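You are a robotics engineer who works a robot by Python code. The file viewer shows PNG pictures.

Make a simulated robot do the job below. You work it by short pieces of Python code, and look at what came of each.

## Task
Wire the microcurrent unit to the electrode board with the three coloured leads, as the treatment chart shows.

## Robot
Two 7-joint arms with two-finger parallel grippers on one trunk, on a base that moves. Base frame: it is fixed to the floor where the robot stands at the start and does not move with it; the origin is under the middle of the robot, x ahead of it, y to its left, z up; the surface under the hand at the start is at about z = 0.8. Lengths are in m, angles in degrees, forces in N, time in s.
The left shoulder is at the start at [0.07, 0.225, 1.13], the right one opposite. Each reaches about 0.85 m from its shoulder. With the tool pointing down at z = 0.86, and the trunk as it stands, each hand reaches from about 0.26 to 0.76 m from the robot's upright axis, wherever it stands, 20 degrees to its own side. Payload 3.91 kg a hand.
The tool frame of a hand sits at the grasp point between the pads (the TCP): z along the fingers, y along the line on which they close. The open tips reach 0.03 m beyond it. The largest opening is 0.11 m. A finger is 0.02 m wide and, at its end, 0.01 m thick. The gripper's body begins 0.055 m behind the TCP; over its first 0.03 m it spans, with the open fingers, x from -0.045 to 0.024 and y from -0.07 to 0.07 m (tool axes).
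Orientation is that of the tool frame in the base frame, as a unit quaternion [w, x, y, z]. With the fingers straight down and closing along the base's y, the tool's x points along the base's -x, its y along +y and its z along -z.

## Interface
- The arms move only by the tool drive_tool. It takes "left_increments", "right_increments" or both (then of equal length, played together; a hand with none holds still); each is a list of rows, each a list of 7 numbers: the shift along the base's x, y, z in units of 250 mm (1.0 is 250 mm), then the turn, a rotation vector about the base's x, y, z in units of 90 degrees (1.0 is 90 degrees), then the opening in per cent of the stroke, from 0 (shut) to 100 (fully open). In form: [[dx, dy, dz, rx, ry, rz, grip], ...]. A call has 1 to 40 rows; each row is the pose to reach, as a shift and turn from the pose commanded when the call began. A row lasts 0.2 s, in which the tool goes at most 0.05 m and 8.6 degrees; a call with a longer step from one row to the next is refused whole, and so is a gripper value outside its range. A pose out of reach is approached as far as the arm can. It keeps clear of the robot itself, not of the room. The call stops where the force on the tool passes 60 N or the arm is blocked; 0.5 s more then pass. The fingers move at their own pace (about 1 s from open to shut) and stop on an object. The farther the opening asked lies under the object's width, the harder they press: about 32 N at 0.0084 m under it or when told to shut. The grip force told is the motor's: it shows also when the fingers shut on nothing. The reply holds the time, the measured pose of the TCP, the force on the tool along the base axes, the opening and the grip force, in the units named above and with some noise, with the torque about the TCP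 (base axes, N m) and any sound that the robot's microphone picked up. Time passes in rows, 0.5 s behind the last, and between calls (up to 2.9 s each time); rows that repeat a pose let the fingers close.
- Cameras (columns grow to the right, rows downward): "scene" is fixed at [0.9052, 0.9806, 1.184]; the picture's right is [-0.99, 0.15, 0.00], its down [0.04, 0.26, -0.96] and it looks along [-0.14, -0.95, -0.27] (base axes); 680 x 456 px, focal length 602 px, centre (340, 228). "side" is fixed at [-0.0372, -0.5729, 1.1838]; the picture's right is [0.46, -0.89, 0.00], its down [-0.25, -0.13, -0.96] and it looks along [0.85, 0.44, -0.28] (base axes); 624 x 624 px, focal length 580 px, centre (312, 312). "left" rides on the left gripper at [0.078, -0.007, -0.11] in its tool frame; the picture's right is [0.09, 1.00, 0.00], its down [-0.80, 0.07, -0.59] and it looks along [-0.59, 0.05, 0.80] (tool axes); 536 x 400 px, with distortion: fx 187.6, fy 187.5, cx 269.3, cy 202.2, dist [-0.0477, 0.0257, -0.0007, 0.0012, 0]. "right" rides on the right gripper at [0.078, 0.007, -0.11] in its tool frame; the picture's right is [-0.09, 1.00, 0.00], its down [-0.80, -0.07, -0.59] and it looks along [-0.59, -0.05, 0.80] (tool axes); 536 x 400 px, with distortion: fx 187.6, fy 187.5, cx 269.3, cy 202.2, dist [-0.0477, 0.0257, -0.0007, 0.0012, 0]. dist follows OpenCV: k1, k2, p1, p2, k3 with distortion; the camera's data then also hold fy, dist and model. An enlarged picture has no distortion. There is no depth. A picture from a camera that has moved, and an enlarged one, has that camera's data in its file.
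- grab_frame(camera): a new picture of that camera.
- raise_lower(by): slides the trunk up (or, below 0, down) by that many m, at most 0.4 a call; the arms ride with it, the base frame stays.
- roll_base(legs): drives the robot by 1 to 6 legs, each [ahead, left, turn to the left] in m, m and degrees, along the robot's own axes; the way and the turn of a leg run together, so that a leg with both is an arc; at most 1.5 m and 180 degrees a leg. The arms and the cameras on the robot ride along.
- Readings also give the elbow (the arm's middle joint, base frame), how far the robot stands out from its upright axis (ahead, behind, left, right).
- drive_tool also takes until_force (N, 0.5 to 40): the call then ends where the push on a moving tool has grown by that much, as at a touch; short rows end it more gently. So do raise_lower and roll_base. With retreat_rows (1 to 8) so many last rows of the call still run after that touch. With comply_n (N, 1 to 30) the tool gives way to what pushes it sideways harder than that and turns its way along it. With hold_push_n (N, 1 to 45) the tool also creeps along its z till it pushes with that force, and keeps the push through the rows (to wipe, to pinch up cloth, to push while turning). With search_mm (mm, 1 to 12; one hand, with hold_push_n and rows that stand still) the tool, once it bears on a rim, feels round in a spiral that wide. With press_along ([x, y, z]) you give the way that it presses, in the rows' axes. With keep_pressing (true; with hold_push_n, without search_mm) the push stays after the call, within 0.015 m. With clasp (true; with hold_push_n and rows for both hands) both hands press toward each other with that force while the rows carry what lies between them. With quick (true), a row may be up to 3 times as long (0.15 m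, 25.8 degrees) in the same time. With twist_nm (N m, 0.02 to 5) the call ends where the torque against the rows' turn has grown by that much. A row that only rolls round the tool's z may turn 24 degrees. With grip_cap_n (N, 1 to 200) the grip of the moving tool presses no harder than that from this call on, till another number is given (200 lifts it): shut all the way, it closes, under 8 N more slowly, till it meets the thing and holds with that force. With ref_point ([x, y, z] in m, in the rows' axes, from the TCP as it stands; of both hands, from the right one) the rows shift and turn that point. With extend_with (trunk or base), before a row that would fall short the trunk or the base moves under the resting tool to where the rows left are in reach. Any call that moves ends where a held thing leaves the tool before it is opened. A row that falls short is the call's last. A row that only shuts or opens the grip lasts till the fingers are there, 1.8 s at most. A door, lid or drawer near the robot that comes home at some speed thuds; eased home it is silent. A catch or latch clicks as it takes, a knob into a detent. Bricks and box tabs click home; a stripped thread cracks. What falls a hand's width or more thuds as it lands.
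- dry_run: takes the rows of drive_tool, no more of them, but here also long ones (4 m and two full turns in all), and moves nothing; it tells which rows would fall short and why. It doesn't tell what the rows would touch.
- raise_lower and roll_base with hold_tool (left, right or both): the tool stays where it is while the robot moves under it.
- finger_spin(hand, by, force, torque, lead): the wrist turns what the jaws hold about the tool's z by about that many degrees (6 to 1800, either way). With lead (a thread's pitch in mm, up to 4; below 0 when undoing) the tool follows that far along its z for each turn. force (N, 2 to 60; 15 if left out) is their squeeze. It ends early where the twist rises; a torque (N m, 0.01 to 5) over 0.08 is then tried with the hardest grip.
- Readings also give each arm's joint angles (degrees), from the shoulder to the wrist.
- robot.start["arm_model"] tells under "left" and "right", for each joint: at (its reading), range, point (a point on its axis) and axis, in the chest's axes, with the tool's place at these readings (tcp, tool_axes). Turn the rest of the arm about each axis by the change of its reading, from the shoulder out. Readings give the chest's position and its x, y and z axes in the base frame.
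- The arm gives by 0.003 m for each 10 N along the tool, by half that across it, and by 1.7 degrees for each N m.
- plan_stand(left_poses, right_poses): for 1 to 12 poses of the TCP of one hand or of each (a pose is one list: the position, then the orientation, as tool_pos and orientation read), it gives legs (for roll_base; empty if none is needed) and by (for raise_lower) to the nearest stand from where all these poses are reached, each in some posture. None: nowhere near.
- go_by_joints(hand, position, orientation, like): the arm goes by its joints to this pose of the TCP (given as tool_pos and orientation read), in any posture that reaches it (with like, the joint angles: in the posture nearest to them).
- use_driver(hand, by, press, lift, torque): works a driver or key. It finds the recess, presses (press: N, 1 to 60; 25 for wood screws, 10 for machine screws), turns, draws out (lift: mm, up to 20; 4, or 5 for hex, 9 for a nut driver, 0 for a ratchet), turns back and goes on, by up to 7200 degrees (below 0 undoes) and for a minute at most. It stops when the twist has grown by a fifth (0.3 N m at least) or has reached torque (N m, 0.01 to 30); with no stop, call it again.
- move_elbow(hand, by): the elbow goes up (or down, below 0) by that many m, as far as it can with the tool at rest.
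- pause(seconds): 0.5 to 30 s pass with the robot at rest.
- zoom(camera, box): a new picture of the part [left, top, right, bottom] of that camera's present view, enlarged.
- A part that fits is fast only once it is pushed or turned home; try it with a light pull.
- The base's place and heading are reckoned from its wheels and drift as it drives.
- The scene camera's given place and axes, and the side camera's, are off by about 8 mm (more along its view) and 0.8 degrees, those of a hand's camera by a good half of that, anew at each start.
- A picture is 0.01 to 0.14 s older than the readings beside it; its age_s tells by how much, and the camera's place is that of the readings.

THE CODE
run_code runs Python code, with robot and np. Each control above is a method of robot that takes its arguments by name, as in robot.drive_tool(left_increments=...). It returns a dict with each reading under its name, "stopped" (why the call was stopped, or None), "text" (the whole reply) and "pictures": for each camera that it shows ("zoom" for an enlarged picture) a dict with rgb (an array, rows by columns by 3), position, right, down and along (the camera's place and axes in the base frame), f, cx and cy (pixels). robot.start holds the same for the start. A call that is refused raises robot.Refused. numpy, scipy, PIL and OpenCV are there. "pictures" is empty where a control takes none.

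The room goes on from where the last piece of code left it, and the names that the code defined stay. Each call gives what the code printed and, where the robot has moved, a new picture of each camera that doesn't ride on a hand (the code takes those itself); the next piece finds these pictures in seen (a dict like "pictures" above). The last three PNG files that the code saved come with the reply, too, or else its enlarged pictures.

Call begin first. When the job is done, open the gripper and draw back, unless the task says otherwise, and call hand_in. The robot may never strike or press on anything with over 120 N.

Request:
begin()

```text
The code runs in /workdir/runs/start0.
t: 0.0
left_tool_pos: [0.4855, 0.0848, 1.0087]
left_orientation: [0.0, 0.0, 1.0, 0.001]
left_wrist_force: [-0.2, 0.0, -0.4]
left_wrist_torque: [-0.03, 0.01, -0.02]
left_grip_width: 0.1103
left_gripper_force: 0.0
left_joint angles: [123.7, 22.4, -108.1, 93.9, -83.7, 30.4, 158.2]
left_elbow: [0.311, 0.3219, 1.2799]
right_tool_pos: [0.4717, -0.3465, 1.0966]
right_orientation: [0.0, 0.0, 1.0, 0.0]
right_wrist_force: [0.1, -0.7, 0.1]
right_wrist_torque: [0.0, 0.01, 0.02]
right_grip_width: 0.1099
right_gripper_force: 0.0
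right_joint angles: [-20.7, 142.7, 27.2, 93.4, -81.4, 47.7, 120.0]
right_elbow: [0.1738, -0.3986, 1.3523]
trunk travel left (down, up): [-0.625, 0.315]
robot x, y, heading: [0.0018, -0.0006, 0.2]
stands out: [0.536, 0.265, 0.392, 0.48]
chest position: [0.0042, -0.0014, 1.1301]
chest axes: [[1.0, 0.0, -0.0041], [0.0, 1.0, 0.0009], [0.0041, -0.0009, 1.0]]
at 0 s; pictures: scene, side
```

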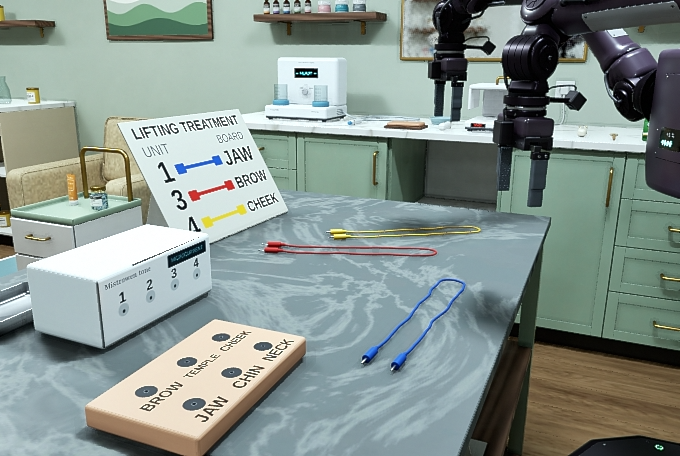

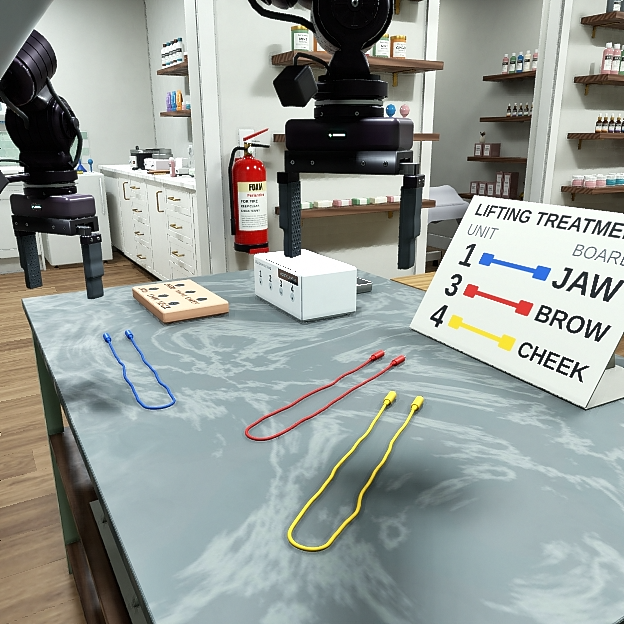

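```python
from PIL import Image
import cv2
def save(p,name):
    Image.fromarray(p['rgb']).save(name)
def cam(p): return {k:(np.round(v,4).tolist() if k!='rgb' and not isinstance(v,str) else None) for k,v in p.items() if k!='rgb'}
print(robot.start.keys())
print(robot.start['arm_model'])
z=robot.zoom(camera='scene',box=[10,200,330,456]); save(z['pictures']['zoom'],'a.png'); print(cam(z['pictures']['zoom']))
l=robot.grab_frame(camera='left'); save(l['pictures']['left'],'b.png'); print(cam(l['pictures']['left']))
r=robot.grab_frame(camera='right'); save(r['pictures']['right'],'c.png'); print(cam(r['pictures']['right']))
print(l['text'])
```

```text
dict_keys(['stopped', 'text', 't', 'left_tool_pos', 'left_orientation', 'left_wrist_force', 'left_wrist_torque', 'left_grip_width', 'left_gripper_force', 'left_joint angles', 'left_elbow', 'right_tool_pos', 'right_orientation', 'right_wrist_force', 'right_wrist_torque', 'right_grip_width', 'right_gripper_force', 'right_joint angles', 'right_elbow', 'trunk travel left (down, up)', 'robot x, y, heading', 'stands out', 'chest position', 'chest axes', 'pictures', 'arm_model'])
{'left': {'at': [123.7, 22.35, -108.14, 93.86, -83.73, 30.36, 158.22], 'range': [[-66.0, 170.0], [-23.0, 147.0], [-147.0, 147.0], [2.0, 144.0], [-84.0, 84.0], [-115.0, 115.0], [-172.0, 172.0]], 'point': [[0.0654, 0.1561, 0.0003], [0.0654, 0.2261, 0.0002], [0.1345, 0.2603, 0.0467], [0.3051, 0.3227, 0.1539], [0.4409, 0.0719, 0.1384], [0.4766, 0.0859, 0.0739], [0.477, 0.0858, 0.0189]], 'axis': [[0.0, -1.0, 0.0009], [-0.5583, 0.0008, 0.8297], [-0.7673, -0.3808, -0.516], [0.4323, 0.2871, -0.8548], [-0.7975, -0.3206, -0.511], [-0.371, 0.9286, -0.0036], [-0.0073, 0.001, 1.0]], 'slides': [False, False, False, False, False, False, False], 'tcp': [0.478, 0.0857, -0.1161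], 'tool_axes': [[-1.0, 0.0001, -0.0073], [0.0001, 1.0, -0.001], [0.0073, -0.001, -1.0]]}, 'right': {'at': [-20.65, 142.74, 27.2, 93.39, -81.36, 47.65, 120.05], 'range': [[-66.0, 170.0], [-23.0, 147.0], [-147.0, 147.0], [2.0, 144.0], [-84.0, 84.0], [-115.0, 115.0], [-172.0, 172.0]], 'point': [[0.0654, -0.1539, 0.0006], [0.0654, -0.2239, 0.0007], [0.0904, -0.2783, 0.0679], [0.1673, -0.3981, 0.2236], [0.4339, -0.296, 0.2113], [0.462, -0.344, 0.161], [0.4624, -0.3441, 0.106]], 'axis': [[0.0, -1.0, 0.0009], [-0.9372, 0.0003, 0.3489], [0.2777, -0.6047, 0.7465], [-0.2405, 0.7085, 0.6634], [0.3323, -0.5821, 0.7421], [0.8655, 0.5009, 0.0054], [0.0069, -0.0013, -1.0]], 'slides': [False, False, False, False, False, False, False], 'tcp': [0.4633, -0.3443, -0.029], 'tool_axes': [[-1.0, -0.0001, -0.0069], [-0.0001, 1.0, -0.0013], [0.0069, -0.0013, -1.0]]}}
{'position': [0.9052, 0.9806, 1.184], 'right': [-0.9889, 0.1485, 0.0], 'down': [0.0394, 0.2623, -0.9642], 'along': [-0.1432, -0.9535, -0.2652], 'f': 1071.6, 'cx': 605.6, 'cy': 49.9, 'age_s': 0.098}
{'position': [0.4083, 0.0784, 1.12], 'right': [-0.0886, 0.996, 0.0012], 'down': [0.8022, 0.0707, 0.5929], 'along': [0.5905, 0.0534, -0.8052], 'f': 187.6, 'cx': 269.3, 'cy': 202.2, 'fy': 187.5, 'dist': [-0.0477, 0.0257, -0.0007, 0.0012, 0.0], 'model': None, 'age_s': 0.039}
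{'position': [0.3939, -0.3393, 1.2057], 'right': [0.0872, 0.9962, 0.0016], 'down': [0.8024, -0.0712, 0.5925], 'along': [0.5903, -0.0503, -0.8056], 'f': 187.6, 'cx': 269.3, 'cy': 202.2, 'fy': 187.5, 'dist': [-0.0477, 0.0257, -0.0007, 0.0012, 0.0], 'model': None, 'age_s': 0.045}
taken
at 0 s; pictures: a.png, b.png, c.png
```

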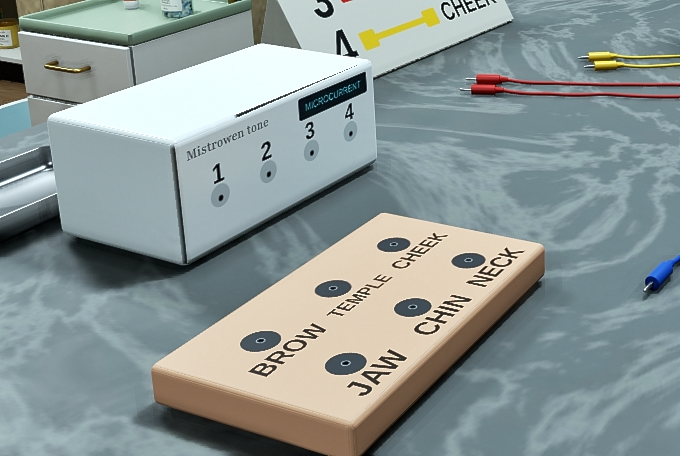

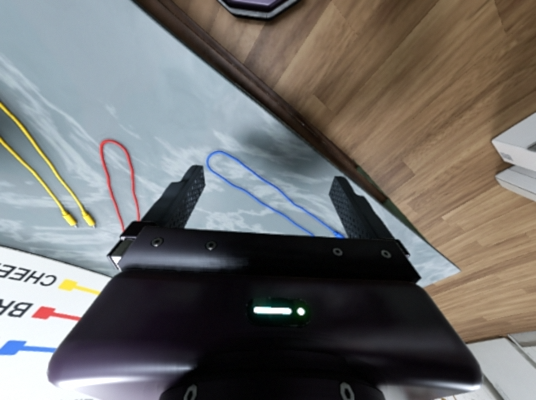

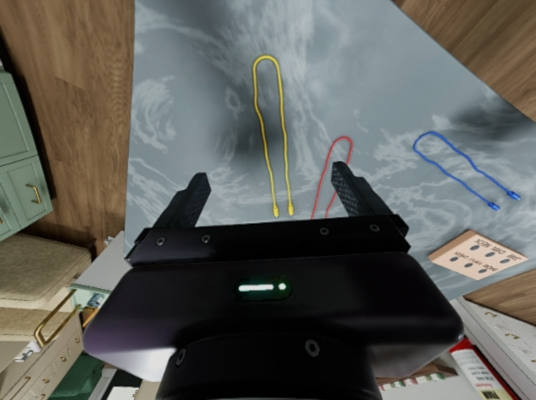

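```python
from scipy.spatial.transform import Rotation as Rot
def ray(p,u,v):
    if p.get('dist') is not None and np.any(np.array(p['dist'])!=0):
        K=np.array([[p['f'],0,p['cx']],[0,p.get('fy',p['f']),p['cy']],[0,0,1.]])
        x,y=cv2.undistortPoints(np.array([[[u,v]]],float),K,np.array(p['dist'],float))[0,0]
    else:
        x=(u-p['cx'])/p['f'];y=(v-p['cy'])/p.get('fy',p['f'])
    d=np.array(p['right'])*x+np.array(p['down'])*y+np.array(p['along'])
    return np.array(p['position'],float),d/np.linalg.norm(d)
def onz(p,u,v,z):
    o,d=ray(p,u,v); return o+d*(z-o[2])/d[2]
def tri(obs):
    A=np.zeros((3,3));b=np.zeros(3);rs=[]
    for p,u,v in obs:
        o,d=ray(p,u,v);M=np.eye(3)-np.outer(d,d);A+=M;b+=M@o;rs.append((o,M))
    x=np.linalg.solve(A,b)
    return x,[round(float(np.linalg.norm(M@(x-o))),4) for o,M in rs]
def proj(p,X):
    X=np.array(X,float)-np.array(p['position'])
    c=np.array([X@np.array(p['right']),X@np.array(p['down']),X@np.array(p['along'])])
    K=np.array([[p['f'],0,p['cx']],[0,p.get('fy',p['f']),p['cy']],[0,0,1.]])
    d=np.array(p['dist'],float) if p.get('dist') is not None else np.zeros(5)
    return cv2.projectPoints(c[None],np.zeros(3),np.zeros(3),K,d)[0][0,0]
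S=robot.start['pictures']['scene'];D=robot.start['pictures']['side']
for n,a,b in [('blue1',(369,355),(129,335)),('blue2',(398,363),(107,338)),('red1',(274,244),(398,360)),('red2',(272,250),(377,356)),('yel1',(338,231),(417,403)),('yel2',(339,236),(390,398)),('s1',(123,311),(260,281)),('s4',(197,274),(292,296))]:
    print(n,tri([(S,*a),(D,*b)]))
def zoom(c,box,name):
    p=robot.zoom(camera=c,box=box)['pictures']['zoom'];save(p,name);return p
za=zoom('scene',[340,330,440,390],'a.png')
zb=zoom('side',[355,340,445,420],'b.png')
zc=zoom('side',[120,230,380,340],'c.png')
```

```text
blue1 (array([0.76166858, 0.25609439, 0.80767397]), [0.0062, 0.0062])
blue2 (array([0.7288985 , 0.2829204 , 0.80724454]), [0.0066, 0.0066])
red1 (array([ 0.86425344, -0.27108182,  0.81180206]), [0.0063, 0.0063])
red2 (array([ 0.87002313, -0.23020207,  0.81066449]), [0.0057, 0.0057])
yel1 (array([ 0.71308272, -0.35257483,  0.81194787]), [0.0064, 0.0064])
yel2 (array([ 0.71635563, -0.31062923,  0.8108047 ]), [0.0051, 0.0051])
s1 (array([1.09414121, 0.15632962, 0.85432489]), [0.0086, 0.0086])
s4 (array([1.00291979, 0.01813881, 0.85581613]), [0.0089, 0.0089])
at 0 s; pictures: a.png, b.png, c.png
```

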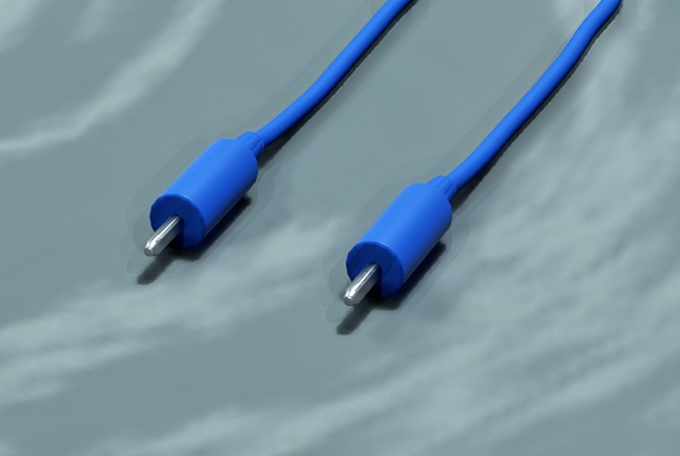

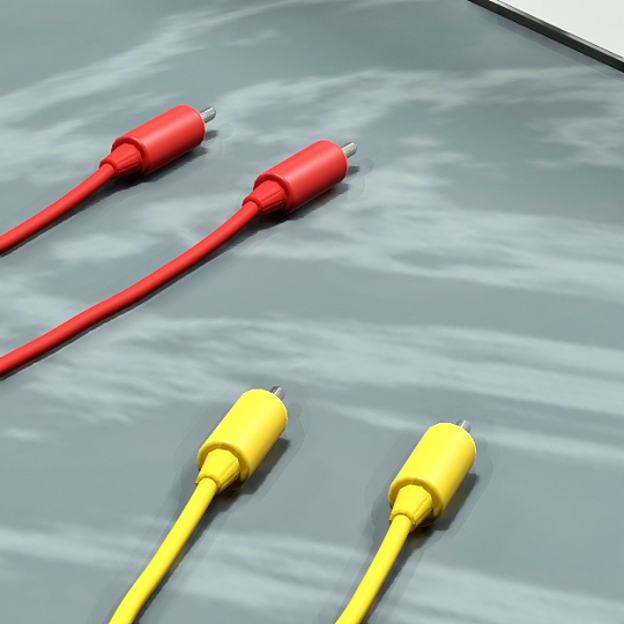

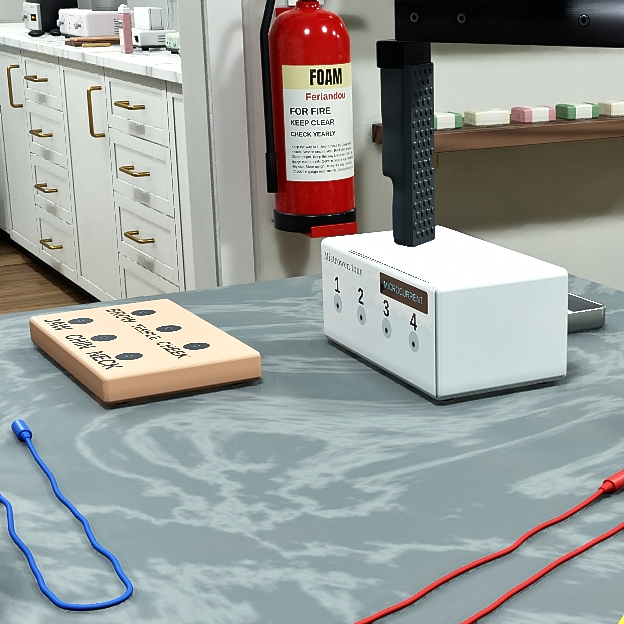

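```python
np.set_printoptions(precision=4,suppress=True)
for n,uv in [('tabl corner near right',(550,217)),('table edge',(468,455)),('table edge2',(520,300)),('far edge',(290,191)),('chart r',(288,211)),('chart mid',(215,239)),('unit near',(103,350)),('unit far',(212,291)),('unit back',(34,332)),('board a',(200,456)),('board b',(306,358)),('board c',(88,425)),('blue loop',(455,281)),('red loop',(437,251)),('yel loop',(480,229))]:
    print('S',n,onz(S,*uv,0.8))
for n,uv in [('corner left',(22,299)),('edge',(150,622)),('edge2',(85,460)),('far',(240,271)),('chart l',(411,329)),('chart r',(585,409)),('unit a',(301,322)),('unit b',(355,313)),('unit c',(255,295)),('board',(165,324)),('board2',(229,313)),('blue loop',(157,408)),('red loop',(255,439)),('yel loop',(305,548))]:
    print('D',n,onz(D,*uv,0.8))
ZS=zoom('scene',[10,200,330,456],'a.png')
for n,a,b in [('brow',(260,341),(145,312)),('temple',(332,289),(169,328)),('cheek',(393,245),(196,346)),('jaw',(345,363),(81,321)),('chin',(413,307),(104,338)),('neck',(468,261),(129,356)),('s1',(220,197),(337,303)),('s2',(268,173),(361,317)),('s3',(311,152),(386,330)),('s4',(351,132),(414,344))]:
    print(n,tri([(ZS,*a),(zc,*b)]))
```

```text
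S tabl corner near right [ 0.1465 -0.4254  0.8   ]
S table edge [0.6984 0.4782 0.8   ]
S table edge2 [0.4669 0.0951 0.8   ]
S far edge [ 0.7869 -0.8508  0.8   ]
S chart r [ 0.8103 -0.5908  0.8   ]
S chart mid [ 0.9907 -0.3494  0.8   ]
S unit near [1.1172 0.1815 0.8   ]
S unit far [ 0.98   -0.0237  0.8   ]
S unit back [1.2312 0.106  0.8   ]
S board a [0.9672 0.4395 0.8   ]
S board b [0.8413 0.2466 0.8   ]
S board c [1.0929 0.366  0.8   ]
S blue loop [ 0.5446 -0.0086  0.8   ]
S red loop [ 0.5224 -0.1884  0.8   ]
S yel loop [ 0.368  -0.3414  0.8   ]
D corner left [0.8761 0.7211 0.8   ]
D edge [ 0.2454 -0.2751  0.8   ]
D edge2 [ 0.4023 -0.0257  0.8   ]
D far [1.3983 0.4178 0.8   ]
D chart l [ 1.0937 -0.2231  0.8   ]
D chart r [ 0.8466 -0.5724  0.8   ]
D unit a [1.0299 0.0069 0.8   ]
D unit b [ 1.148 -0.071  0.8  ]
D unit c [1.1785 0.2222 0.8   ]
D board [0.8813 0.2625 0.8   ]
D board2 [1.0141 0.1875 0.8   ]
D blue loop [ 0.5565 -0.0049  0.8   ]
D red loop [ 0.5448 -0.1856  0.8   ]
D yel loop [ 0.3849 -0.3466  0.8   ]
brow (array([1.0355, 0.351 , 0.8357]), [0.0088, 0.0088])
temple (array([0.9968, 0.2888, 0.8357]), [0.0083, 0.0083])
cheek (array([0.9577, 0.2254, 0.8353]), [0.0077, 0.0077])
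jaw (array([0.9803, 0.3865, 0.8356]), [0.008, 0.008])
chin (array([0.9413, 0.3227, 0.8352]), [0.008, 0.008])
neck (array([0.9032, 0.2599, 0.835 ]), [0.0079, 0.0079])
s1 (array([1.0937, 0.1548, 0.8541]), [0.0084, 0.0084])
s2 (array([1.0634, 0.1081, 0.853 ]), [0.0073, 0.0073])
s3 (array([1.0333, 0.0627, 0.8528]), [0.0071, 0.0071])
s4 (array([1.0023, 0.0157, 0.8529]), [0.0069, 0.0069])
at 0 s; pictures: a.png
```

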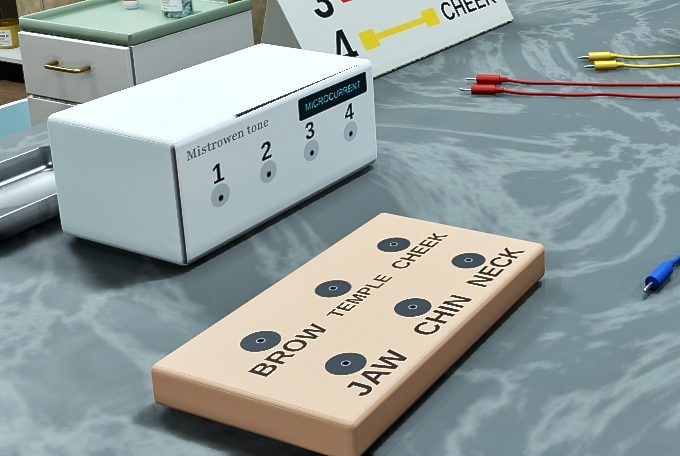

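```python
import time
AM=robot.start['arm_model']
def fk_chest(hand,q):
    m=AM[hand];R=np.eye(3);t=np.zeros(3);pts=[];axs=[]
    for i in range(7):
        p=np.array(m['point'][i]);a=np.array(m['axis'][i]);a=a/np.linalg.norm(a)
        pts.append(R@p+t);axs.append(R@a)
        Ri=Rot.from_rotvec(a*np.radians(q[i]-m['at'][i])).as_matrix()
        t=R@(p-Ri@p)+t;R=R@Ri
    return R@np.array(m['tcp'])+t,R@np.array(m['tool_axes']).T,np.array(pts),np.array(axs)
for h in ('left','right'):
    P=np.array(AM[h]['point']);print(np.linalg.norm(P[3]-P[1]),np.linalg.norm(P[5]-P[3]),np.linalg.norm(np.array(AM[h]['tcp'])-P[5]))
    print(fk_chest(h,[0,0,0,0,0,0,0]))
z1=zoom('left',[180,0,340,110],'a.png')
z2=zoom('scene',[440,250,680,456],'b.png')
z3=zoom('scene',[400,0,640,220],'c.png')
```

```text
0.3006847851155758 0.3031278443165524 0.19000526308499985
(array([ 0.0691,  0.2254, -0.8497]), array([[-1.    , -0.    ,  0.0044],
       [-0.    ,  1.    , -0.0007],
       [-0.0044, -0.0007, -1.    ]]), array([[ 0.0654,  0.1561,  0.0003],
       [ 0.0654,  0.2261,  0.0003],
       [ 0.0658,  0.2259, -0.0898],
       [ 0.0866,  0.2257, -0.2997],
       [ 0.0679,  0.2255, -0.5847],
       [ 0.0682,  0.2255, -0.6597],
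       [ 0.0685,  0.2255, -0.7147]]), array([[ 0.    , -1.    ,  0.0009],
       [ 1.    ,  0.0001,  0.0041],
       [-0.0042,  0.0008,  1.    ],
       [ 0.0001, -1.    ,  0.0009],
       [ 1.    ,  0.0001,  0.0044],
       [ 0.0001, -1.    ,  0.0008],
       [-0.0044,  0.0007,  1.    ]]))
0.3006886429514756 0.3060942011864975 0.1900046841527861
(array([ 0.0688, -0.2248, -0.8494]), array([[-1.    ,  0.0001,  0.0041],
       [ 0.0001,  1.    , -0.001 ],
       [-0.0041, -0.001 , -1.    ]]), array([[ 0.0654, -0.1539,  0.0006],
       [ 0.0654, -0.2239,  0.0007],
       [ 0.0657, -0.224 , -0.0893],
       [ 0.0865, -0.2241, -0.2992],
       [ 0.0677, -0.2245, -0.5844],
       [ 0.068 , -0.2246, -0.6594],
       [ 0.0682, -0.2246, -0.7144]]), array([[ 0.    , -1.    ,  0.0009],
       [-1.    , -0.    , -0.004 ],
       [ 0.004 , -0.001 , -1.    ],
       [ 0.    , -1.    ,  0.001 ],
       [-1.    , -0.    , -0.0041],
       [-0.    , -1.    ,  0.0011],
       [ 0.0041, -0.001 , -1.    ]]))
at 0 s; pictures: a.png, b.png, c.png
```

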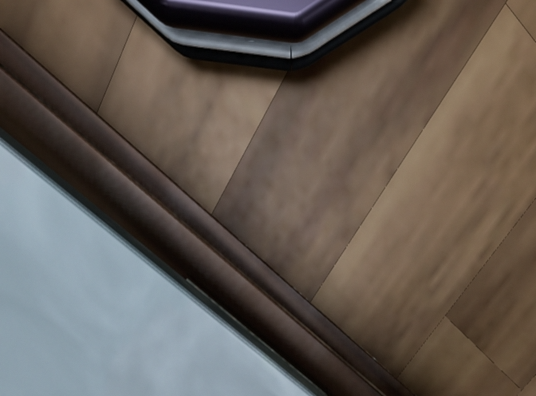

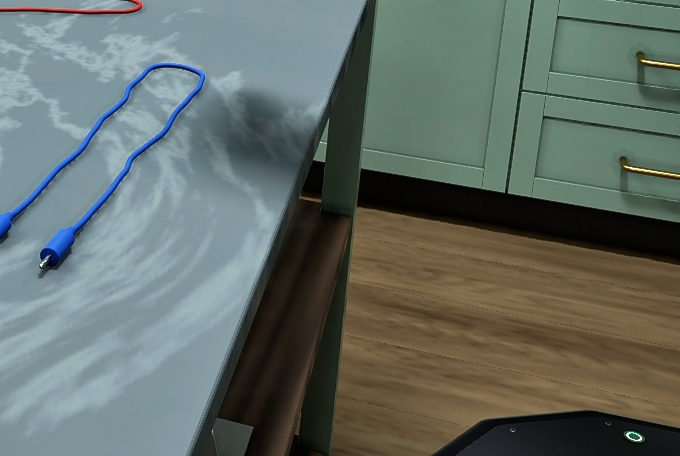

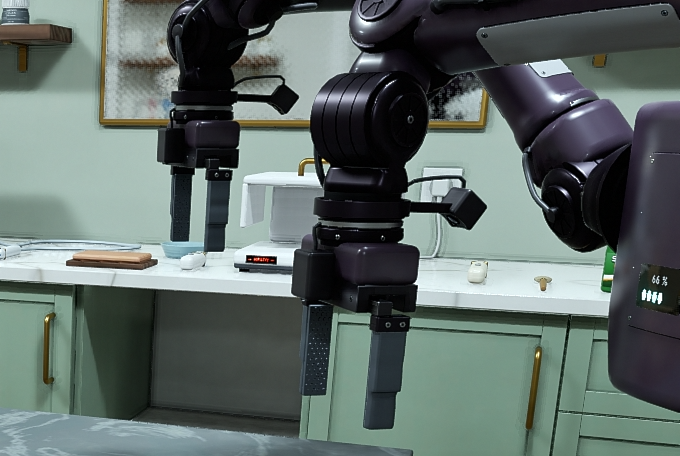

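```python
TH=np.radians(-31.4)
U=np.array([np.cos(TH),np.sin(TH),0]);V=np.array([-np.sin(TH),np.cos(TH),0]);Z=np.array([0,0,1.])
RT=np.column_stack([U,V,Z])
def T(p): return RT.T@np.array(p,float)
def B(p): return RT@np.array(p,float)
for uv in [(290,70),(187,58),(122,0),(408,0)]:
    for zz in (0.02,0.1): p=onz(z1,*uv,zz);print(uv,p,T(p))
print('shelf',[T(onz(z1,215,208,zz)) for zz in (0.2,0.35,0.45)], 'edge',T(onz(z1,150,265,0.8)))
from scipy.optimize import least_squares
def ik(hand,p,R,q0,w=0.002):
    rg=np.array(AM[hand]['range']);mid=rg.mean(1);hf=(rg[:,1]-rg[:,0])/2
    def f(q):
        pp,RR,_,_=fk_chest(hand,q)
        return np.r_[pp-p,0.3*Rot.from_matrix(RR@R.T).as_rotvec(),w*((q-mid)/hf)**3]
    s=least_squares(f,np.clip(q0,rg[:,0]+1.01,rg[:,1]-1.01),bounds=(rg[:,0]+1,rg[:,1]-1),x_scale=50,max_nfev=60)
    return s.x,np.linalg.norm(s.fun[:6])
def ikall(hand,p,R,n=10,seed=0):
    rg=np.array(AM[hand]['range']);rs=np.random.RandomState(seed);out=[]
    for i in range(n):
        q,e=ik(hand,p,R,rg[:,0]+rs.rand(7)*(rg[:,1]-rg[:,0]))
        if e<0.002 and not any(np.abs(q-o).max()<15 for o in out): out.append(q)
    return out
def Rtilt(hd,tilt,camtop=True):
    # tool z leans by tilt toward heading hd (deg); camtop: tool x (camera) on the upper/forward side
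    h=np.array([np.cos(np.radians(hd)),np.sin(np.radians(hd)),0]);t=np.radians(tilt)
    z=h*np.sin(t)-Z*np.cos(t);x=h*np.cos(t)+Z*np.sin(t)
    if not camtop:x=-x
    return np.column_stack([x,np.cross(z,x),z])
t0=time.time()
for hand,p,hd,tl,ct in [('right',(0.76,-0.1,-0.25),0,45,True),('right',(0.76,-0.1,-0.25),0,35,True),('right',(0.62,-0.05,-0.25),20,45,False),('right',(0.62,-0.05,-0.25),20,45,True),('right',(0.7,-0.2,-0.3),30,45,True),('left',(0.62,0.15,-0.25),0,45,False),('right',(0.45,-0.05,-0.3),85,45,True)]:
    print(hand,p,hd,tl,ct)
    for q in ikall(hand,np.array(p),Rtilt(hd,tl,ct),6): print('   ',np.round(q),fk_chest(hand,q)[2][3])
print(time.time()-t0)
```

```text
(290, 70) [0.2515 0.0527 0.02  ] [0.1872 0.176  0.02  ]
(290, 70) [0.2629 0.0546 0.1   ] [0.196  0.1836 0.1   ]
(187, 58) [ 0.2522 -0.079   0.02  ] [0.2564 0.0639 0.02  ]
(187, 58) [ 0.2635 -0.0676  0.1   ] [0.2601 0.0796 0.1   ]
(122, 0) [ 0.2082 -0.1574  0.02  ] [ 0.2597 -0.0259  0.02  ]
(122, 0) [ 0.2227 -0.1403  0.1   ] [ 0.2632 -0.0037  0.1   ]
(408, 0) [0.177  0.1921 0.02  ] [0.051  0.2562 0.02  ]
(408, 0) [0.1938 0.1838 0.1   ] [0.0696 0.2579 0.1   ]
shelf [array([0.3557, 0.1906, 0.2   ]), array([0.3479, 0.2051, 0.35  ]), array([0.3427, 0.2148, 0.45  ])] edge [0.3578 0.2365 0.8   ]
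right (0.76, -0.1, -0.25) 0 45 True
    [ 71.  17. -66.  56. -44. -43. -84.] [ 0.3444 -0.2951 -0.0859]
    [ 86.  17. -95.  56. -45. -26. -60.] [ 0.3575 -0.2915 -0.0214]
    [ 45. -17.  -3.  59.  32. -56. 156.] [ 0.2831 -0.1341 -0.1862]
right (0.76, -0.1, -0.25) 0 35 True
    [ 70.   9. -49.  42. -52. -49. -95.] [ 0.3517 -0.254  -0.0861]
    [ 82.  10. -78.  40. -57. -27. -73.] [ 0.3624 -0.2544 -0.0348]
    [ 54. -18.  -0.  48.  39. -63. 150.] [ 0.3098 -0.1316 -0.1482]
right (0.62, -0.05, -0.25) 20 45 False
    [ 53.  30. -53.  94. -55. -48.  93.] [ 0.289  -0.3585 -0.1486]
right (0.62, -0.05, -0.25) 20 45 True
    [ 62.  33. -64.  94. -53. -43. -79.] [ 0.3006 -0.3714 -0.1147]
    [ 75.  35. -82.  95. -48. -36. -69.] [ 0.3147 -0.38   -0.0617]
    [ 18. -17. -12.  98.  24. -73. 147.] [ 0.1727 -0.1311 -0.2644]
right (0.7, -0.2, -0.3) 30 45 True
    [  66.   43.  -72.   72.  -40.   -9. -105.] [ 0.2801 -0.415  -0.0877]
    [ 36. -17.  32.  75. -20. -73. 144.] [ 0.2518 -0.1487 -0.223 ]
    [102. -19. 135.  70.  50. -21.   6.] [ 0.3511 -0.1421  0.0463]
left (0.62, 0.15, -0.25) 0 45 False
    [ 27.  19. -19. 101. -40. -74.  64.] [ 0.2111  0.315  -0.2473]
    [ 50.  37. -48.  98. -61. -58. 109.] [ 0.2663  0.393  -0.1487]
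right (0.45, -0.05, -0.3) 85 45 True
    [  71.   53.  -88.  109.  -43.   10. -123.] [ 0.2503 -0.4526 -0.0617]
    [ -65.  143.   32.  111.    1.   17. -100.] [ 0.2964 -0.3939  0.0909]
9.893375635147095
at 0 s; pictures: none, as the robot has not moved
```

```python
L0=l['pictures']['left']
for uv in [(493,140),(497,180),(535,200),(535,115)]: print(uv,T(onz(L0,*uv,0.0)),T(onz(L0,*uv,0.4)))
def show(r,keys=('t','stopped','right_tool_pos','right_wrist_force','right_wrist_torque','right_grip_width','right_gripper_force','right_joint angles','robot x, y, heading','chest position')):
    print({k:r.get(k) for k in keys})
r=robot.roll_base(legs=[[0,0,-31.6]]);print(r['text'])
pl=robot.grab_frame(camera='left')['pictures']['left'];save(pl,'a.png')
pr=robot.grab_frame(camera='right')['pictures']['right'];save(pr,'b.png')
```

```text
(493, 140) [-0.2     1.5761  0.    ] [-0.0187  1.1131  0.4   ]
(497, 180) [-0.1134  1.9211  0.    ] [0.037  1.3349 0.4   ]
(535, 200) [-0.1955  2.3203  0.    ] [-0.0158  1.5915  0.4   ]
(535, 115) [-0.3637  1.5851  0.    ] [-0.1239  1.1189  0.4   ]
t: 2.1
left_tool_pos: [0.4598, -0.1807, 1.0097]
left_orientation: [-0.001, 0.269, 0.963, 0.001]
left_wrist_force: [0.1, 0.5, 0.1]
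left_wrist_torque: [0.02, 0.0, -0.03]
left_grip_width: 0.1103
left_gripper_force: 0.1
left_joint angles: [123.7, 22.3, -108.2, 93.8, -83.8, 30.4, 158.2]
left_elbow: [0.4348, 0.1152, 1.2825]
right_tool_pos: [0.2235, -0.541, 1.0965]
right_orientation: [0.0, 0.27, 0.963, 0.001]
right_wrist_force: [0.2, 0.5, 0.4]
right_wrist_torque: [0.0, 0.0, 0.01]
right_grip_width: 0.1099
right_gripper_force: 0.1
right_joint angles: [-20.7, 142.8, 27.2, 93.3, -81.4, 47.8, 119.9]
right_elbow: [-0.0592, -0.4307, 1.3504]
trunk travel left (down, up): [-0.625, 0.315]
robot x, y, heading: [-0.0007, 0.0026, -31.1]
stands out: [0.536, 0.265, 0.392, 0.479]
chest position: [0.0046, -0.0041, 1.1298]
chest axes: [[0.8541, -0.5201, -0.0042], [0.5201, 0.8541, 0.0005], [0.0033, -0.0026, 1.0]]
at 2 s; pictures: scene, side, a.png, b.png
```

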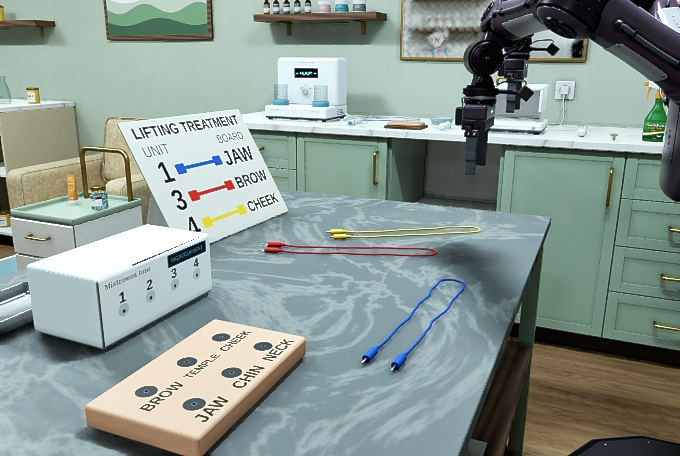

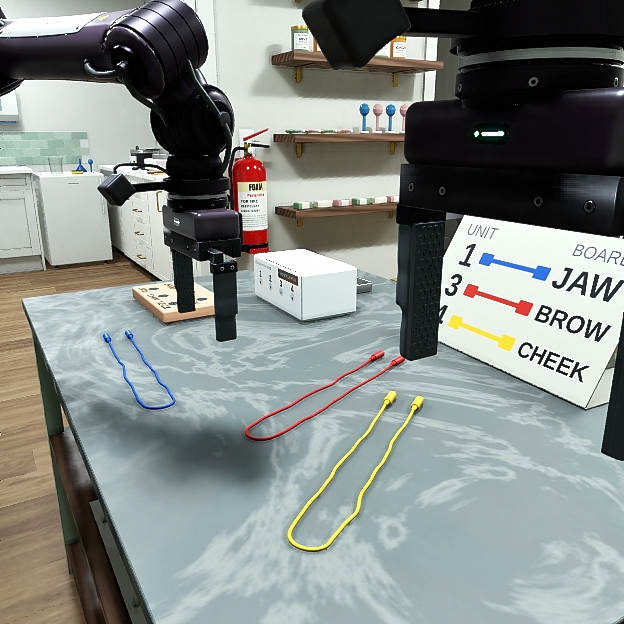

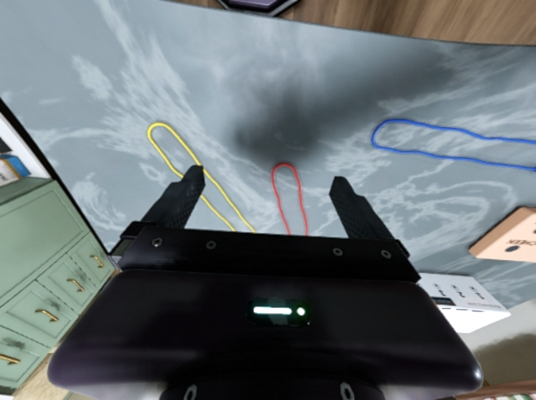

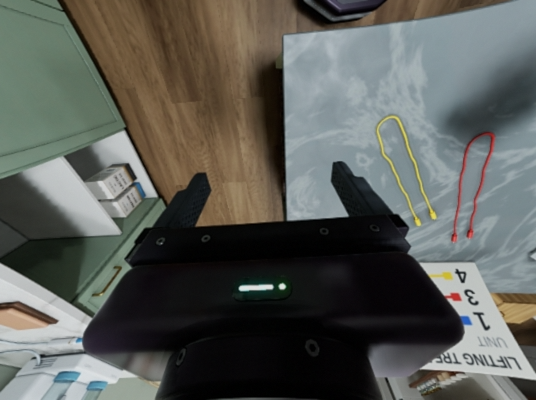

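```python
for uv in [(290,20),(400,37),(530,45)]: print(T(onz(pl,*uv,0.8)))
for uv in [(284,35),(400,20),(510,1)]: print(T(onz(pr,*uv,0.8)))
state={}
def rd():
    r=robot.pause(seconds=0.5);return r
def base_to(u,v,hd=-31.4,**kw):
    r=rd();x,y,h=r['robot x, y, heading'];d=B([u,v,0])[:2]-np.array([x,y]);c,s=np.cos(np.radians(h)),np.sin(np.radians(h))
    legs=[[float(c*d[0]+s*d[1]),float(-s*d[0]+c*d[1]),0.0]]
    if abs(hd-h)>0.8: legs.append([0,0,float(hd-h)])
    r=robot.roll_base(legs=legs,**kw);x,y,h=r['robot x, y, heading'];print('base',T([x,y,0]),h,r['stopped']);return r
r=base_to(0.02,0.67)
pl=robot.grab_frame(camera='left')['pictures']['left'];save(pl,'a.png')
pr=robot.grab_frame(camera='right')['pictures']['right'];save(pr,'b.png')
print(r['text'])
```

```text
[0.359  0.0991 0.8   ]
[0.3628 0.2435 0.8   ]
[0.365  0.4078 0.8   ]
[ 0.3541 -0.3097  0.8   ]
[ 0.354  -0.1272  0.8   ]
[0.3584 0.0184 0.8   ]
base [0.0227 0.6639 0.    ] -31.6 None
t: 6.4
left_tool_pos: [0.8229, 0.3696, 1.0087]
left_orientation: [-0.001, 0.273, 0.962, 0.002]
left_wrist_force: [0.2, 0.4, 0.9]
left_wrist_torque: [0.01, -0.01, 0.01]
left_grip_width: 0.1103
left_gripper_force: 0.2
left_joint angles: [123.7, 22.3, -108.1, 93.8, -83.8, 30.4, 158.2]
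left_elbow: [0.7985, 0.6651, 1.2833]
right_tool_pos: [0.5865, 0.0113, 1.0958]
right_orientation: [-0.001, 0.272, 0.962, 0.001]
right_wrist_force: [0.2, -0.1, -0.5]
right_wrist_torque: [-0.02, -0.04, -0.02]
right_grip_width: 0.1099
right_gripper_force: 0.0
right_joint angles: [-20.7, 142.8, 27.2, 93.3, -81.4, 47.7, 120.0]
right_elbow: [0.3078, 0.1268, 1.3535]
trunk travel left (down, up): [-0.625, 0.315]
robot x, y, heading: [0.3653, 0.5548, -31.6]
stands out: [0.535, 0.265, 0.39, 0.481]
chest position: [0.3705, 0.5513, 1.1305]
chest axes: [[0.8523, -0.5231, -0.004], [0.5231, 0.8523, 0.0021], [0.0023, -0.0038, 1.0]]
at 6 s; pictures: scene, side, a.png, b.png
```

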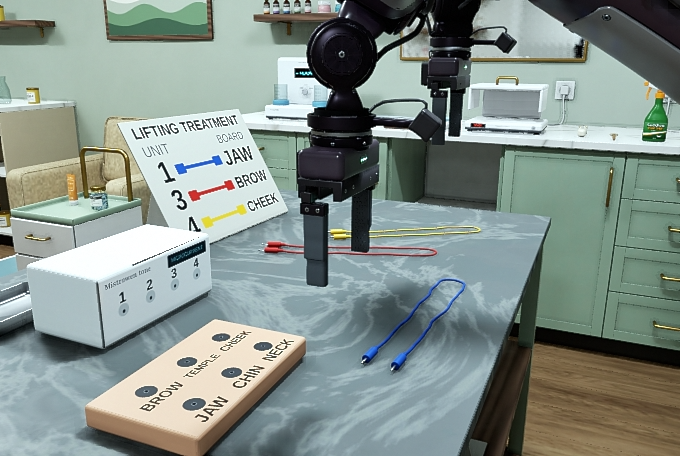

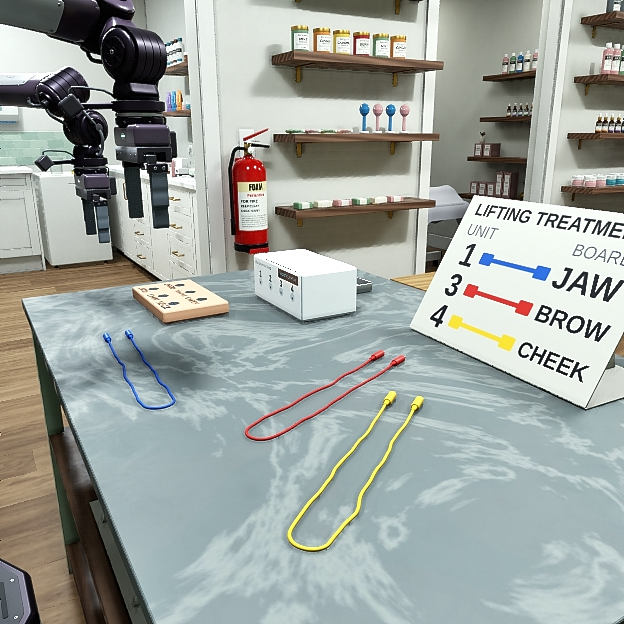

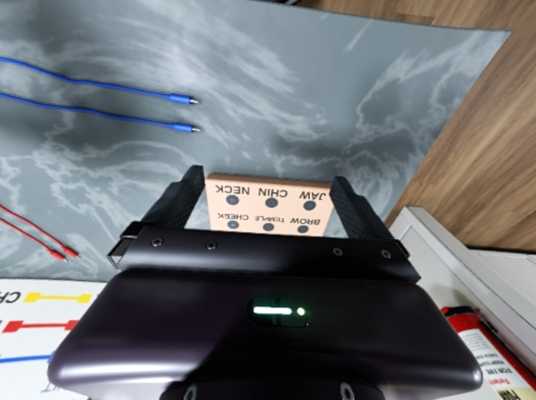

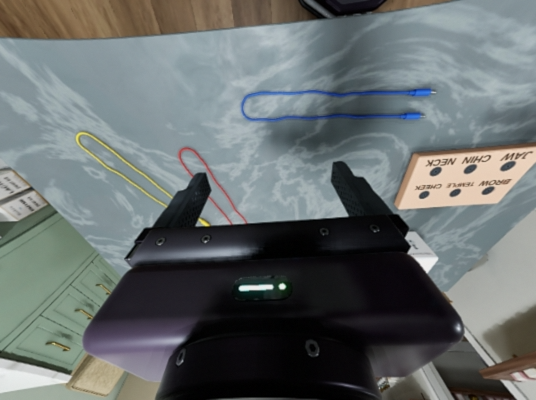

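```python
def q2R(q): return Rot.from_quat([q[1],q[2],q[3],q[0]]).as_matrix()
def R2q(R):
    x,y,z,w=Rot.from_matrix(R).as_quat();return [float(w),float(x),float(y),float(z)]
last={'r':r}
grip={'left':100,'right':100}
def pose(hand,r=None):
    r=r or last['r'];return np.array(r[hand+'_tool_pos']),q2R(r[hand+'_orientation'])
def brief(r,hand='right'):
    p,R=pose(hand,r)
    print('t',r['t'],'stop',r['stopped'],'TCP(uvz)',T(p),'F(uvz)',np.round(T(r[hand+'_wrist_force']),1),'M',np.round(T(r[hand+'_wrist_torque']),2),'w',r[hand+'_grip_width'],'gf',r[hand+'_gripper_force'],'q',r[hand+'_joint angles'])
    extra=[s for s in r['text'].split('\n') if not any(s.startswith(k) for k in ('t:','left_','right_','trunk travel','robot x','stands out','chest '))]
    if extra: print('   >>',extra)
def rows_for(d,rv,g,step=0.03,astep=6,hold=1):
    d=np.array(d,float);rv=np.array(rv,float)
    n=int(max(1,np.ceil(np.linalg.norm(d)/step),np.ceil(np.degrees(np.linalg.norm(rv))/astep)))
    rows=[list(map(float,np.r_[d*k/n/0.25,rv*k/n/(np.pi/2),g])) for k in range(1,n+1)]
    return rows+[rows[-1]]*hold
def rel(hand,d,rv=(0,0,0),g=None,step=0.03,astep=6,hold=1,quiet=False,**kw):
    if g is not None: grip[hand]=g
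    r=robot.drive_tool(**{hand+'_increments':rows_for(d,rv,grip[hand],step,astep,hold)},**kw);last['r']=r
    if not quiet: brief(r,hand)
    return r
def goto(hand,p,R=None,g=None,dry=False,**kw):
    p0,R0=pose(hand);rv=Rot.from_matrix(R@R0.T).as_rotvec() if R is not None else np.zeros(3)
    if dry:
        print(robot.dry_run(**{hand+'_increments':rows_for(np.array(p)-p0,rv,grip[hand],hold=0)})['text']);return
    return rel(hand,np.array(p)-p0,rv,g,**kw)
def RT_(hd,tilt,camtop=True): return RT@Rtilt(hd,tilt,camtop)
def chest(r=None):
    r=r or last['r'];return np.array(r['chest position']),np.array(r['chest axes']).T
def ikw(hand,p,R,q0):
    c,C=chest();q,e=ik(hand,C.T@(np.array(p)-c),C.T@R,np.array(q0,float));return np.round(q,1),round(e,4)
def gbj(hand,p,R,like):
    r=robot.go_by_joints(hand=hand,position=list(map(float,p)),orientation=R2q(R),like=list(map(float,like)));last['r']=r;brief(r,hand);return r
goto('left',B([0.45,0.95,1.30]),dry=True)
p=B([0.50,0.55,1.0]);R=RT_(85,45)
print(ikw('right',p,R,[71,53,-88,109,-43,10,-123]))
for uv in [(192,101),(194,129)]: print(T(onz(pl,*uv,0.807)))
for uv in [(432,92),(420,116)]: print(T(onz(pr,*uv,0.807)))
print(T(tri([(pl,192,101),(pr,432,92)])[0]),T(tri([(pl,194,129),(pr,420,116)])[0]))
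```

```text
left hand would fall short: row 9, 10, 11, 12, 13 (row 9: joint 3, 5 at its end (1 is at the shoulder); short by 0.018 m and 0.0 degrees; the last pose is in reach with the trunk moved by 0.1 m; with extend_with the robot looks for a place from which the rows are in reach)
(array([ 101.7,   62. ,  -92.7,  110.9,  -53.9,   31. , -112.2]), np.float64(0.0))
[0.484 0.627 0.807]
[0.5251 0.6241 0.807 ]
[0.4835 0.6217 0.807 ]
[0.5243 0.616  0.807 ]
[0.4846 0.6253 0.8023] [0.5268 0.6215 0.7997]
at 6 s; pictures: scene, side
```

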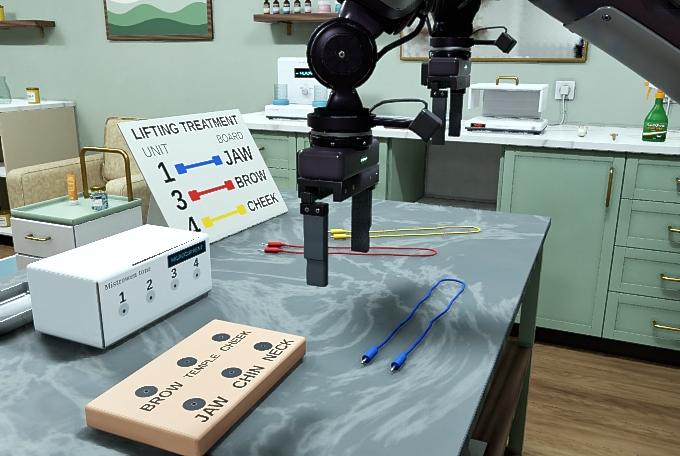

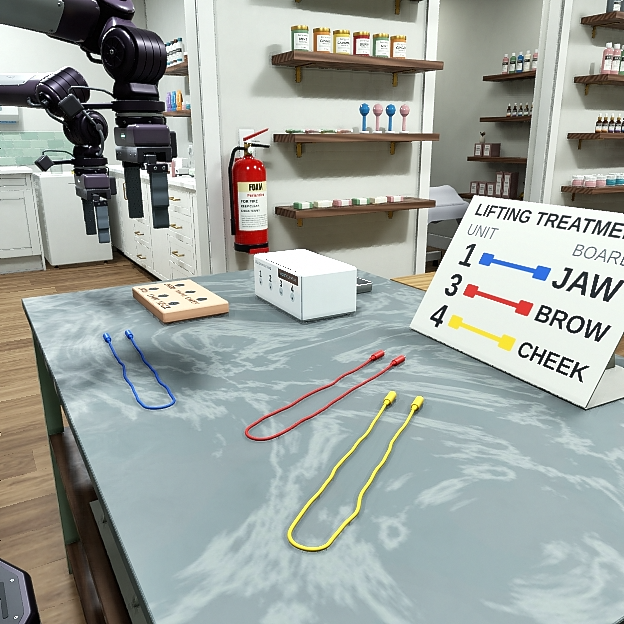

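```python
pL=B([0.56,0.95,1.27]);RL=RT_(0,25,False)
qL,e=ikw('left',pL,RL,last['r']['left_joint angles']);print(qL,e,fk_chest('left',qL)[2][3])
goto('left',pL,RL,dry=True)
```

```text
[ 163.4   28.6 -139.6   76.7  -80.7   44.6  123.2] 0.0 [0.156  0.3585 0.2545]
every row is in reach
at 6 s; pictures: scene, side
```

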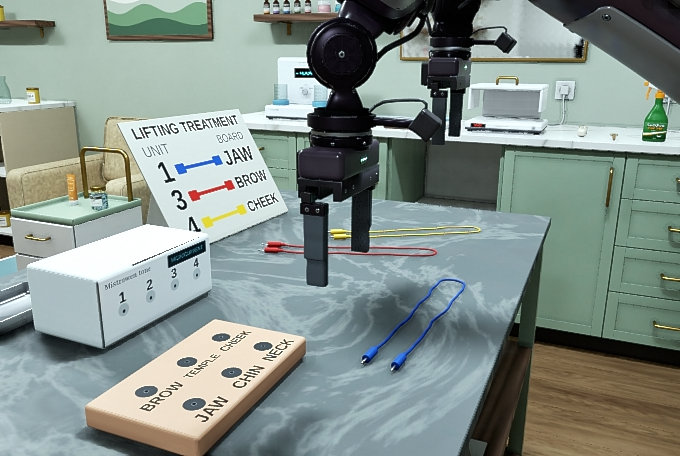

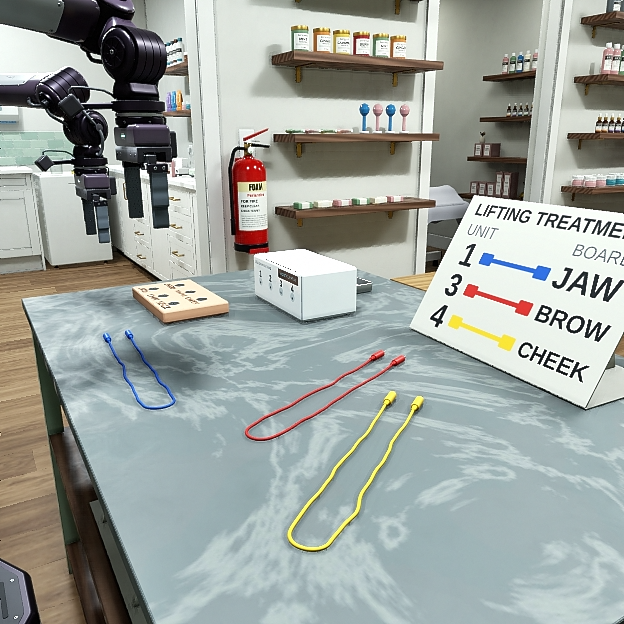

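```python
goto('left',pL,RL)
p=B([0.52,0.53,1.05]);R=RT_(85,45)
q,e=ikw('right',p,R,[100,60,-90,109,-53,30,-112]);print(q,e)
gbj('right',p,R,q)
def grab(c,name=None):
    p=robot.grab_frame(camera=c)['pictures'][c]
    if name: save(p,name)
    return p
pl=grab('left','a.png');pr=grab('right','b.png')
```

```text
t 10.1 stop None TCP(uvz) [0.5589 0.953  1.2715] F(uvz) [ 0.4 -0.7 -0.2] M [ 0.05  0.03 -0.04] w 0.1103 gf 0.1 q [162.3, 30.4, -135.7, 75.6, -85.0, 42.1, 120.8]
   >> ["left joints allow a turn about the tool's z of: [290.0, -50.0]"]
[ 112.4   60.1  -97.8  104.4  -56.7   39.2 -112.8] 0.0
t 16.4 stop None TCP(uvz) [0.5199 0.5292 1.0489] F(uvz) [-0.5  0.3  1. ] M [-0.01  0.01  0.01] w 0.1099 gf 0.0 q [112.6, 60.6, -97.2, 105.4, -57.1, 39.0, -112.1]
at 16 s; pictures: scene, side, a.png, b.png
```

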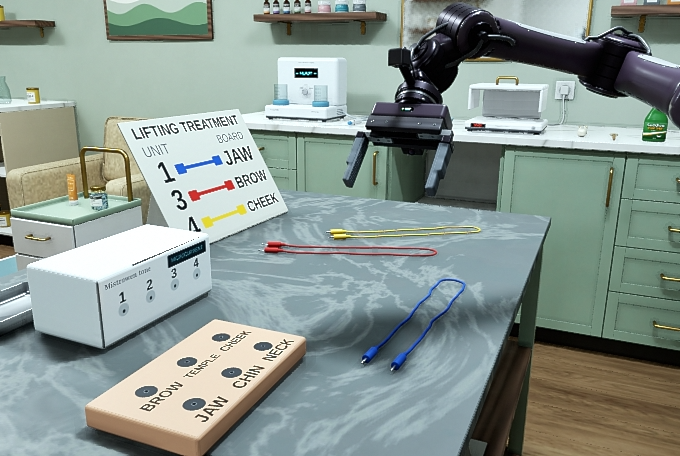

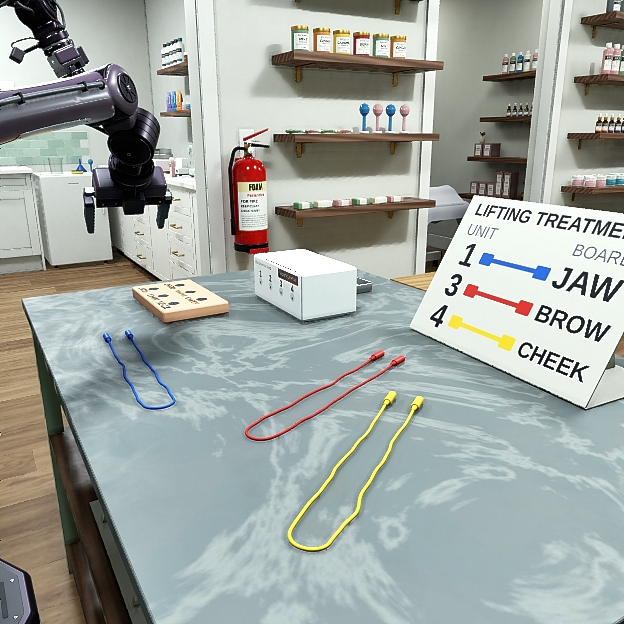

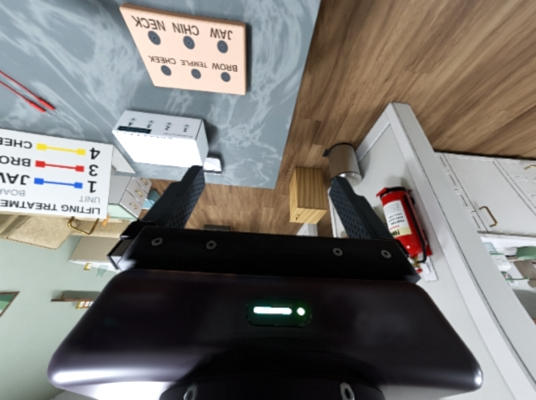

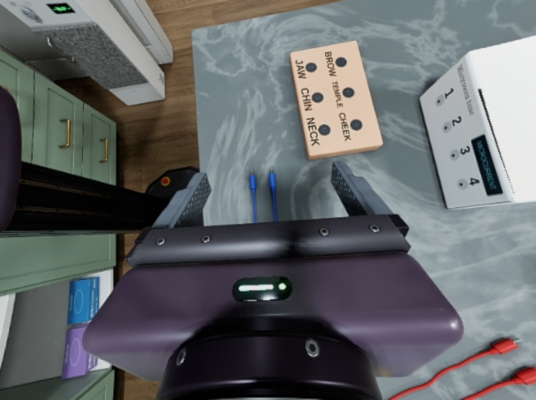

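```python
def zoom_at(c,X,half,name=None,ref=None):
    ref=ref or grab(c);u,v=proj(ref,X);H,W=ref['rgb'].shape[:2];hh=half*H/W
    u=np.clip(u,half,W-half);v=np.clip(v,hh,H-hh)
    p=robot.zoom(camera=c,box=[int(round(u-half)),int(round(v-hh)),int(round(u+half)),int(round(v+hh))])['pictures']['zoom']
    if name: save(p,name)
    return p
sock0={}
for n,uv in dict(jaw=(311,67),chin=(318,98),neck=(324,130),brow=(341,62),temple=(349,93),cheek=(356,125)).items():
    sock0[n]=onz(pr,*uv,0.828);print(n,T(sock0[n]))
bc=np.mean(list(sock0.values()),0)
def disc(p,X,rad=0.012):
    u,v=proj(p,X);rp=rad*p['f']/np.linalg.norm(X-np.array(p['position']))
    g=p['rgb'].astype(float)[...,0];H,W=g.shape
    if not(rp<u<W-rp and rp<v<H-rp): return None
    y0,y1,x0,x1=int(max(0,v-2.5*rp)),int(min(H,v+2.5*rp)),int(max(0,u-2.5*rp)),int(min(W,u+2.5*rp))
    sub=g[y0:y1,x0:x1];th=(np.percentile(sub,85)+np.percentile(sub,5))/2
    m=(cv2.GaussianBlur(sub,(0,0),0.7)<th).astype(np.uint8)
    cs,_=cv2.findContours(m,cv2.RETR_EXTERNAL,cv2.CHAIN_APPROX_NONE);best=None
    for c in cs:
        if len(c)<20: continue
        e=cv2.fitEllipse(c);a=cv2.contourArea(c);ea=np.pi*e[1][0]*e[1][1]/4
        if abs(a/ea-1)<0.05 and max(e[1])>1.3*rp:
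            d=np.hypot(e[0][0]+x0-u,e[0][1]+y0-v)
            if d<1.2*rp and (best is None or d<best[0]): best=(d,e[0][0]+x0,e[0][1]+y0)
    return None if best is None else best[1:]
views=[]
def take():
    ref=grab('right');p=zoom_at('right',bc,95,ref=ref)
    o={n:disc(p,X) for n,X in sock0.items()};views.append((p,o,ref));print(sum(v is not None for v in o.values()));return p
p=take();save(p,'a.png');print(views[-1][1])
goto('right',B([0.60,0.66,0.97]),RT_(85,45));p=take();save(p,'b.png')
goto('right',B([0.56,0.70,0.99]),RT_(45,40));p=take();save(p,'c.png')
```

```text
jaw [0.6393 0.8357 0.828 ]
chin [0.6397 0.7602 0.828 ]
neck [0.6376 0.6879 0.828 ]
brow [0.7031 0.8344 0.828 ]
temple [0.7036 0.7594 0.828 ]
cheek [0.7016 0.6872 0.828 ]
6
{'jaw': (206.86648559570312, 121.24154281616211), 'chin': (223.94363021850586, 206.00875854492188), 'neck': (242.20900344848633, 295.9781303405762), 'brow': (289.69284439086914, 106.10689544677734), 'temple': (309.52674865722656, 191.07483673095703), 'cheek': (330.49390411376953, 281.30055236816406)}
t 18.4 stop None TCP(uvz) [0.6018 0.66   0.9706] F(uvz) [ 0.2 -0.1 -0.4] M [ 0.02 -0.03  0.01] w 0.1099 gf 0.1 q [99.9, 34.5, -98.7, 85.6, -44.9, 29.7, -110.1]
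   >> ["right joints allow a turn about the tool's z of: [300.0, -90.0]"]
6
t 21.0 stop None TCP(uvz) [0.5589 0.7007 0.9899] F(uvz) [ 0.4 -0.5  0.2] M [-0.03 -0.01  0.02] w 0.1099 gf 0.0 q [103.8, 30.1, -93.3, 106.4, -56.3, -9.4, -58.1]
   >> ["right joints allow a turn about the tool's z of: [240.0, -140.0]"]
6
at 21 s; pictures: scene, side, a.png, b.png, c.png
```

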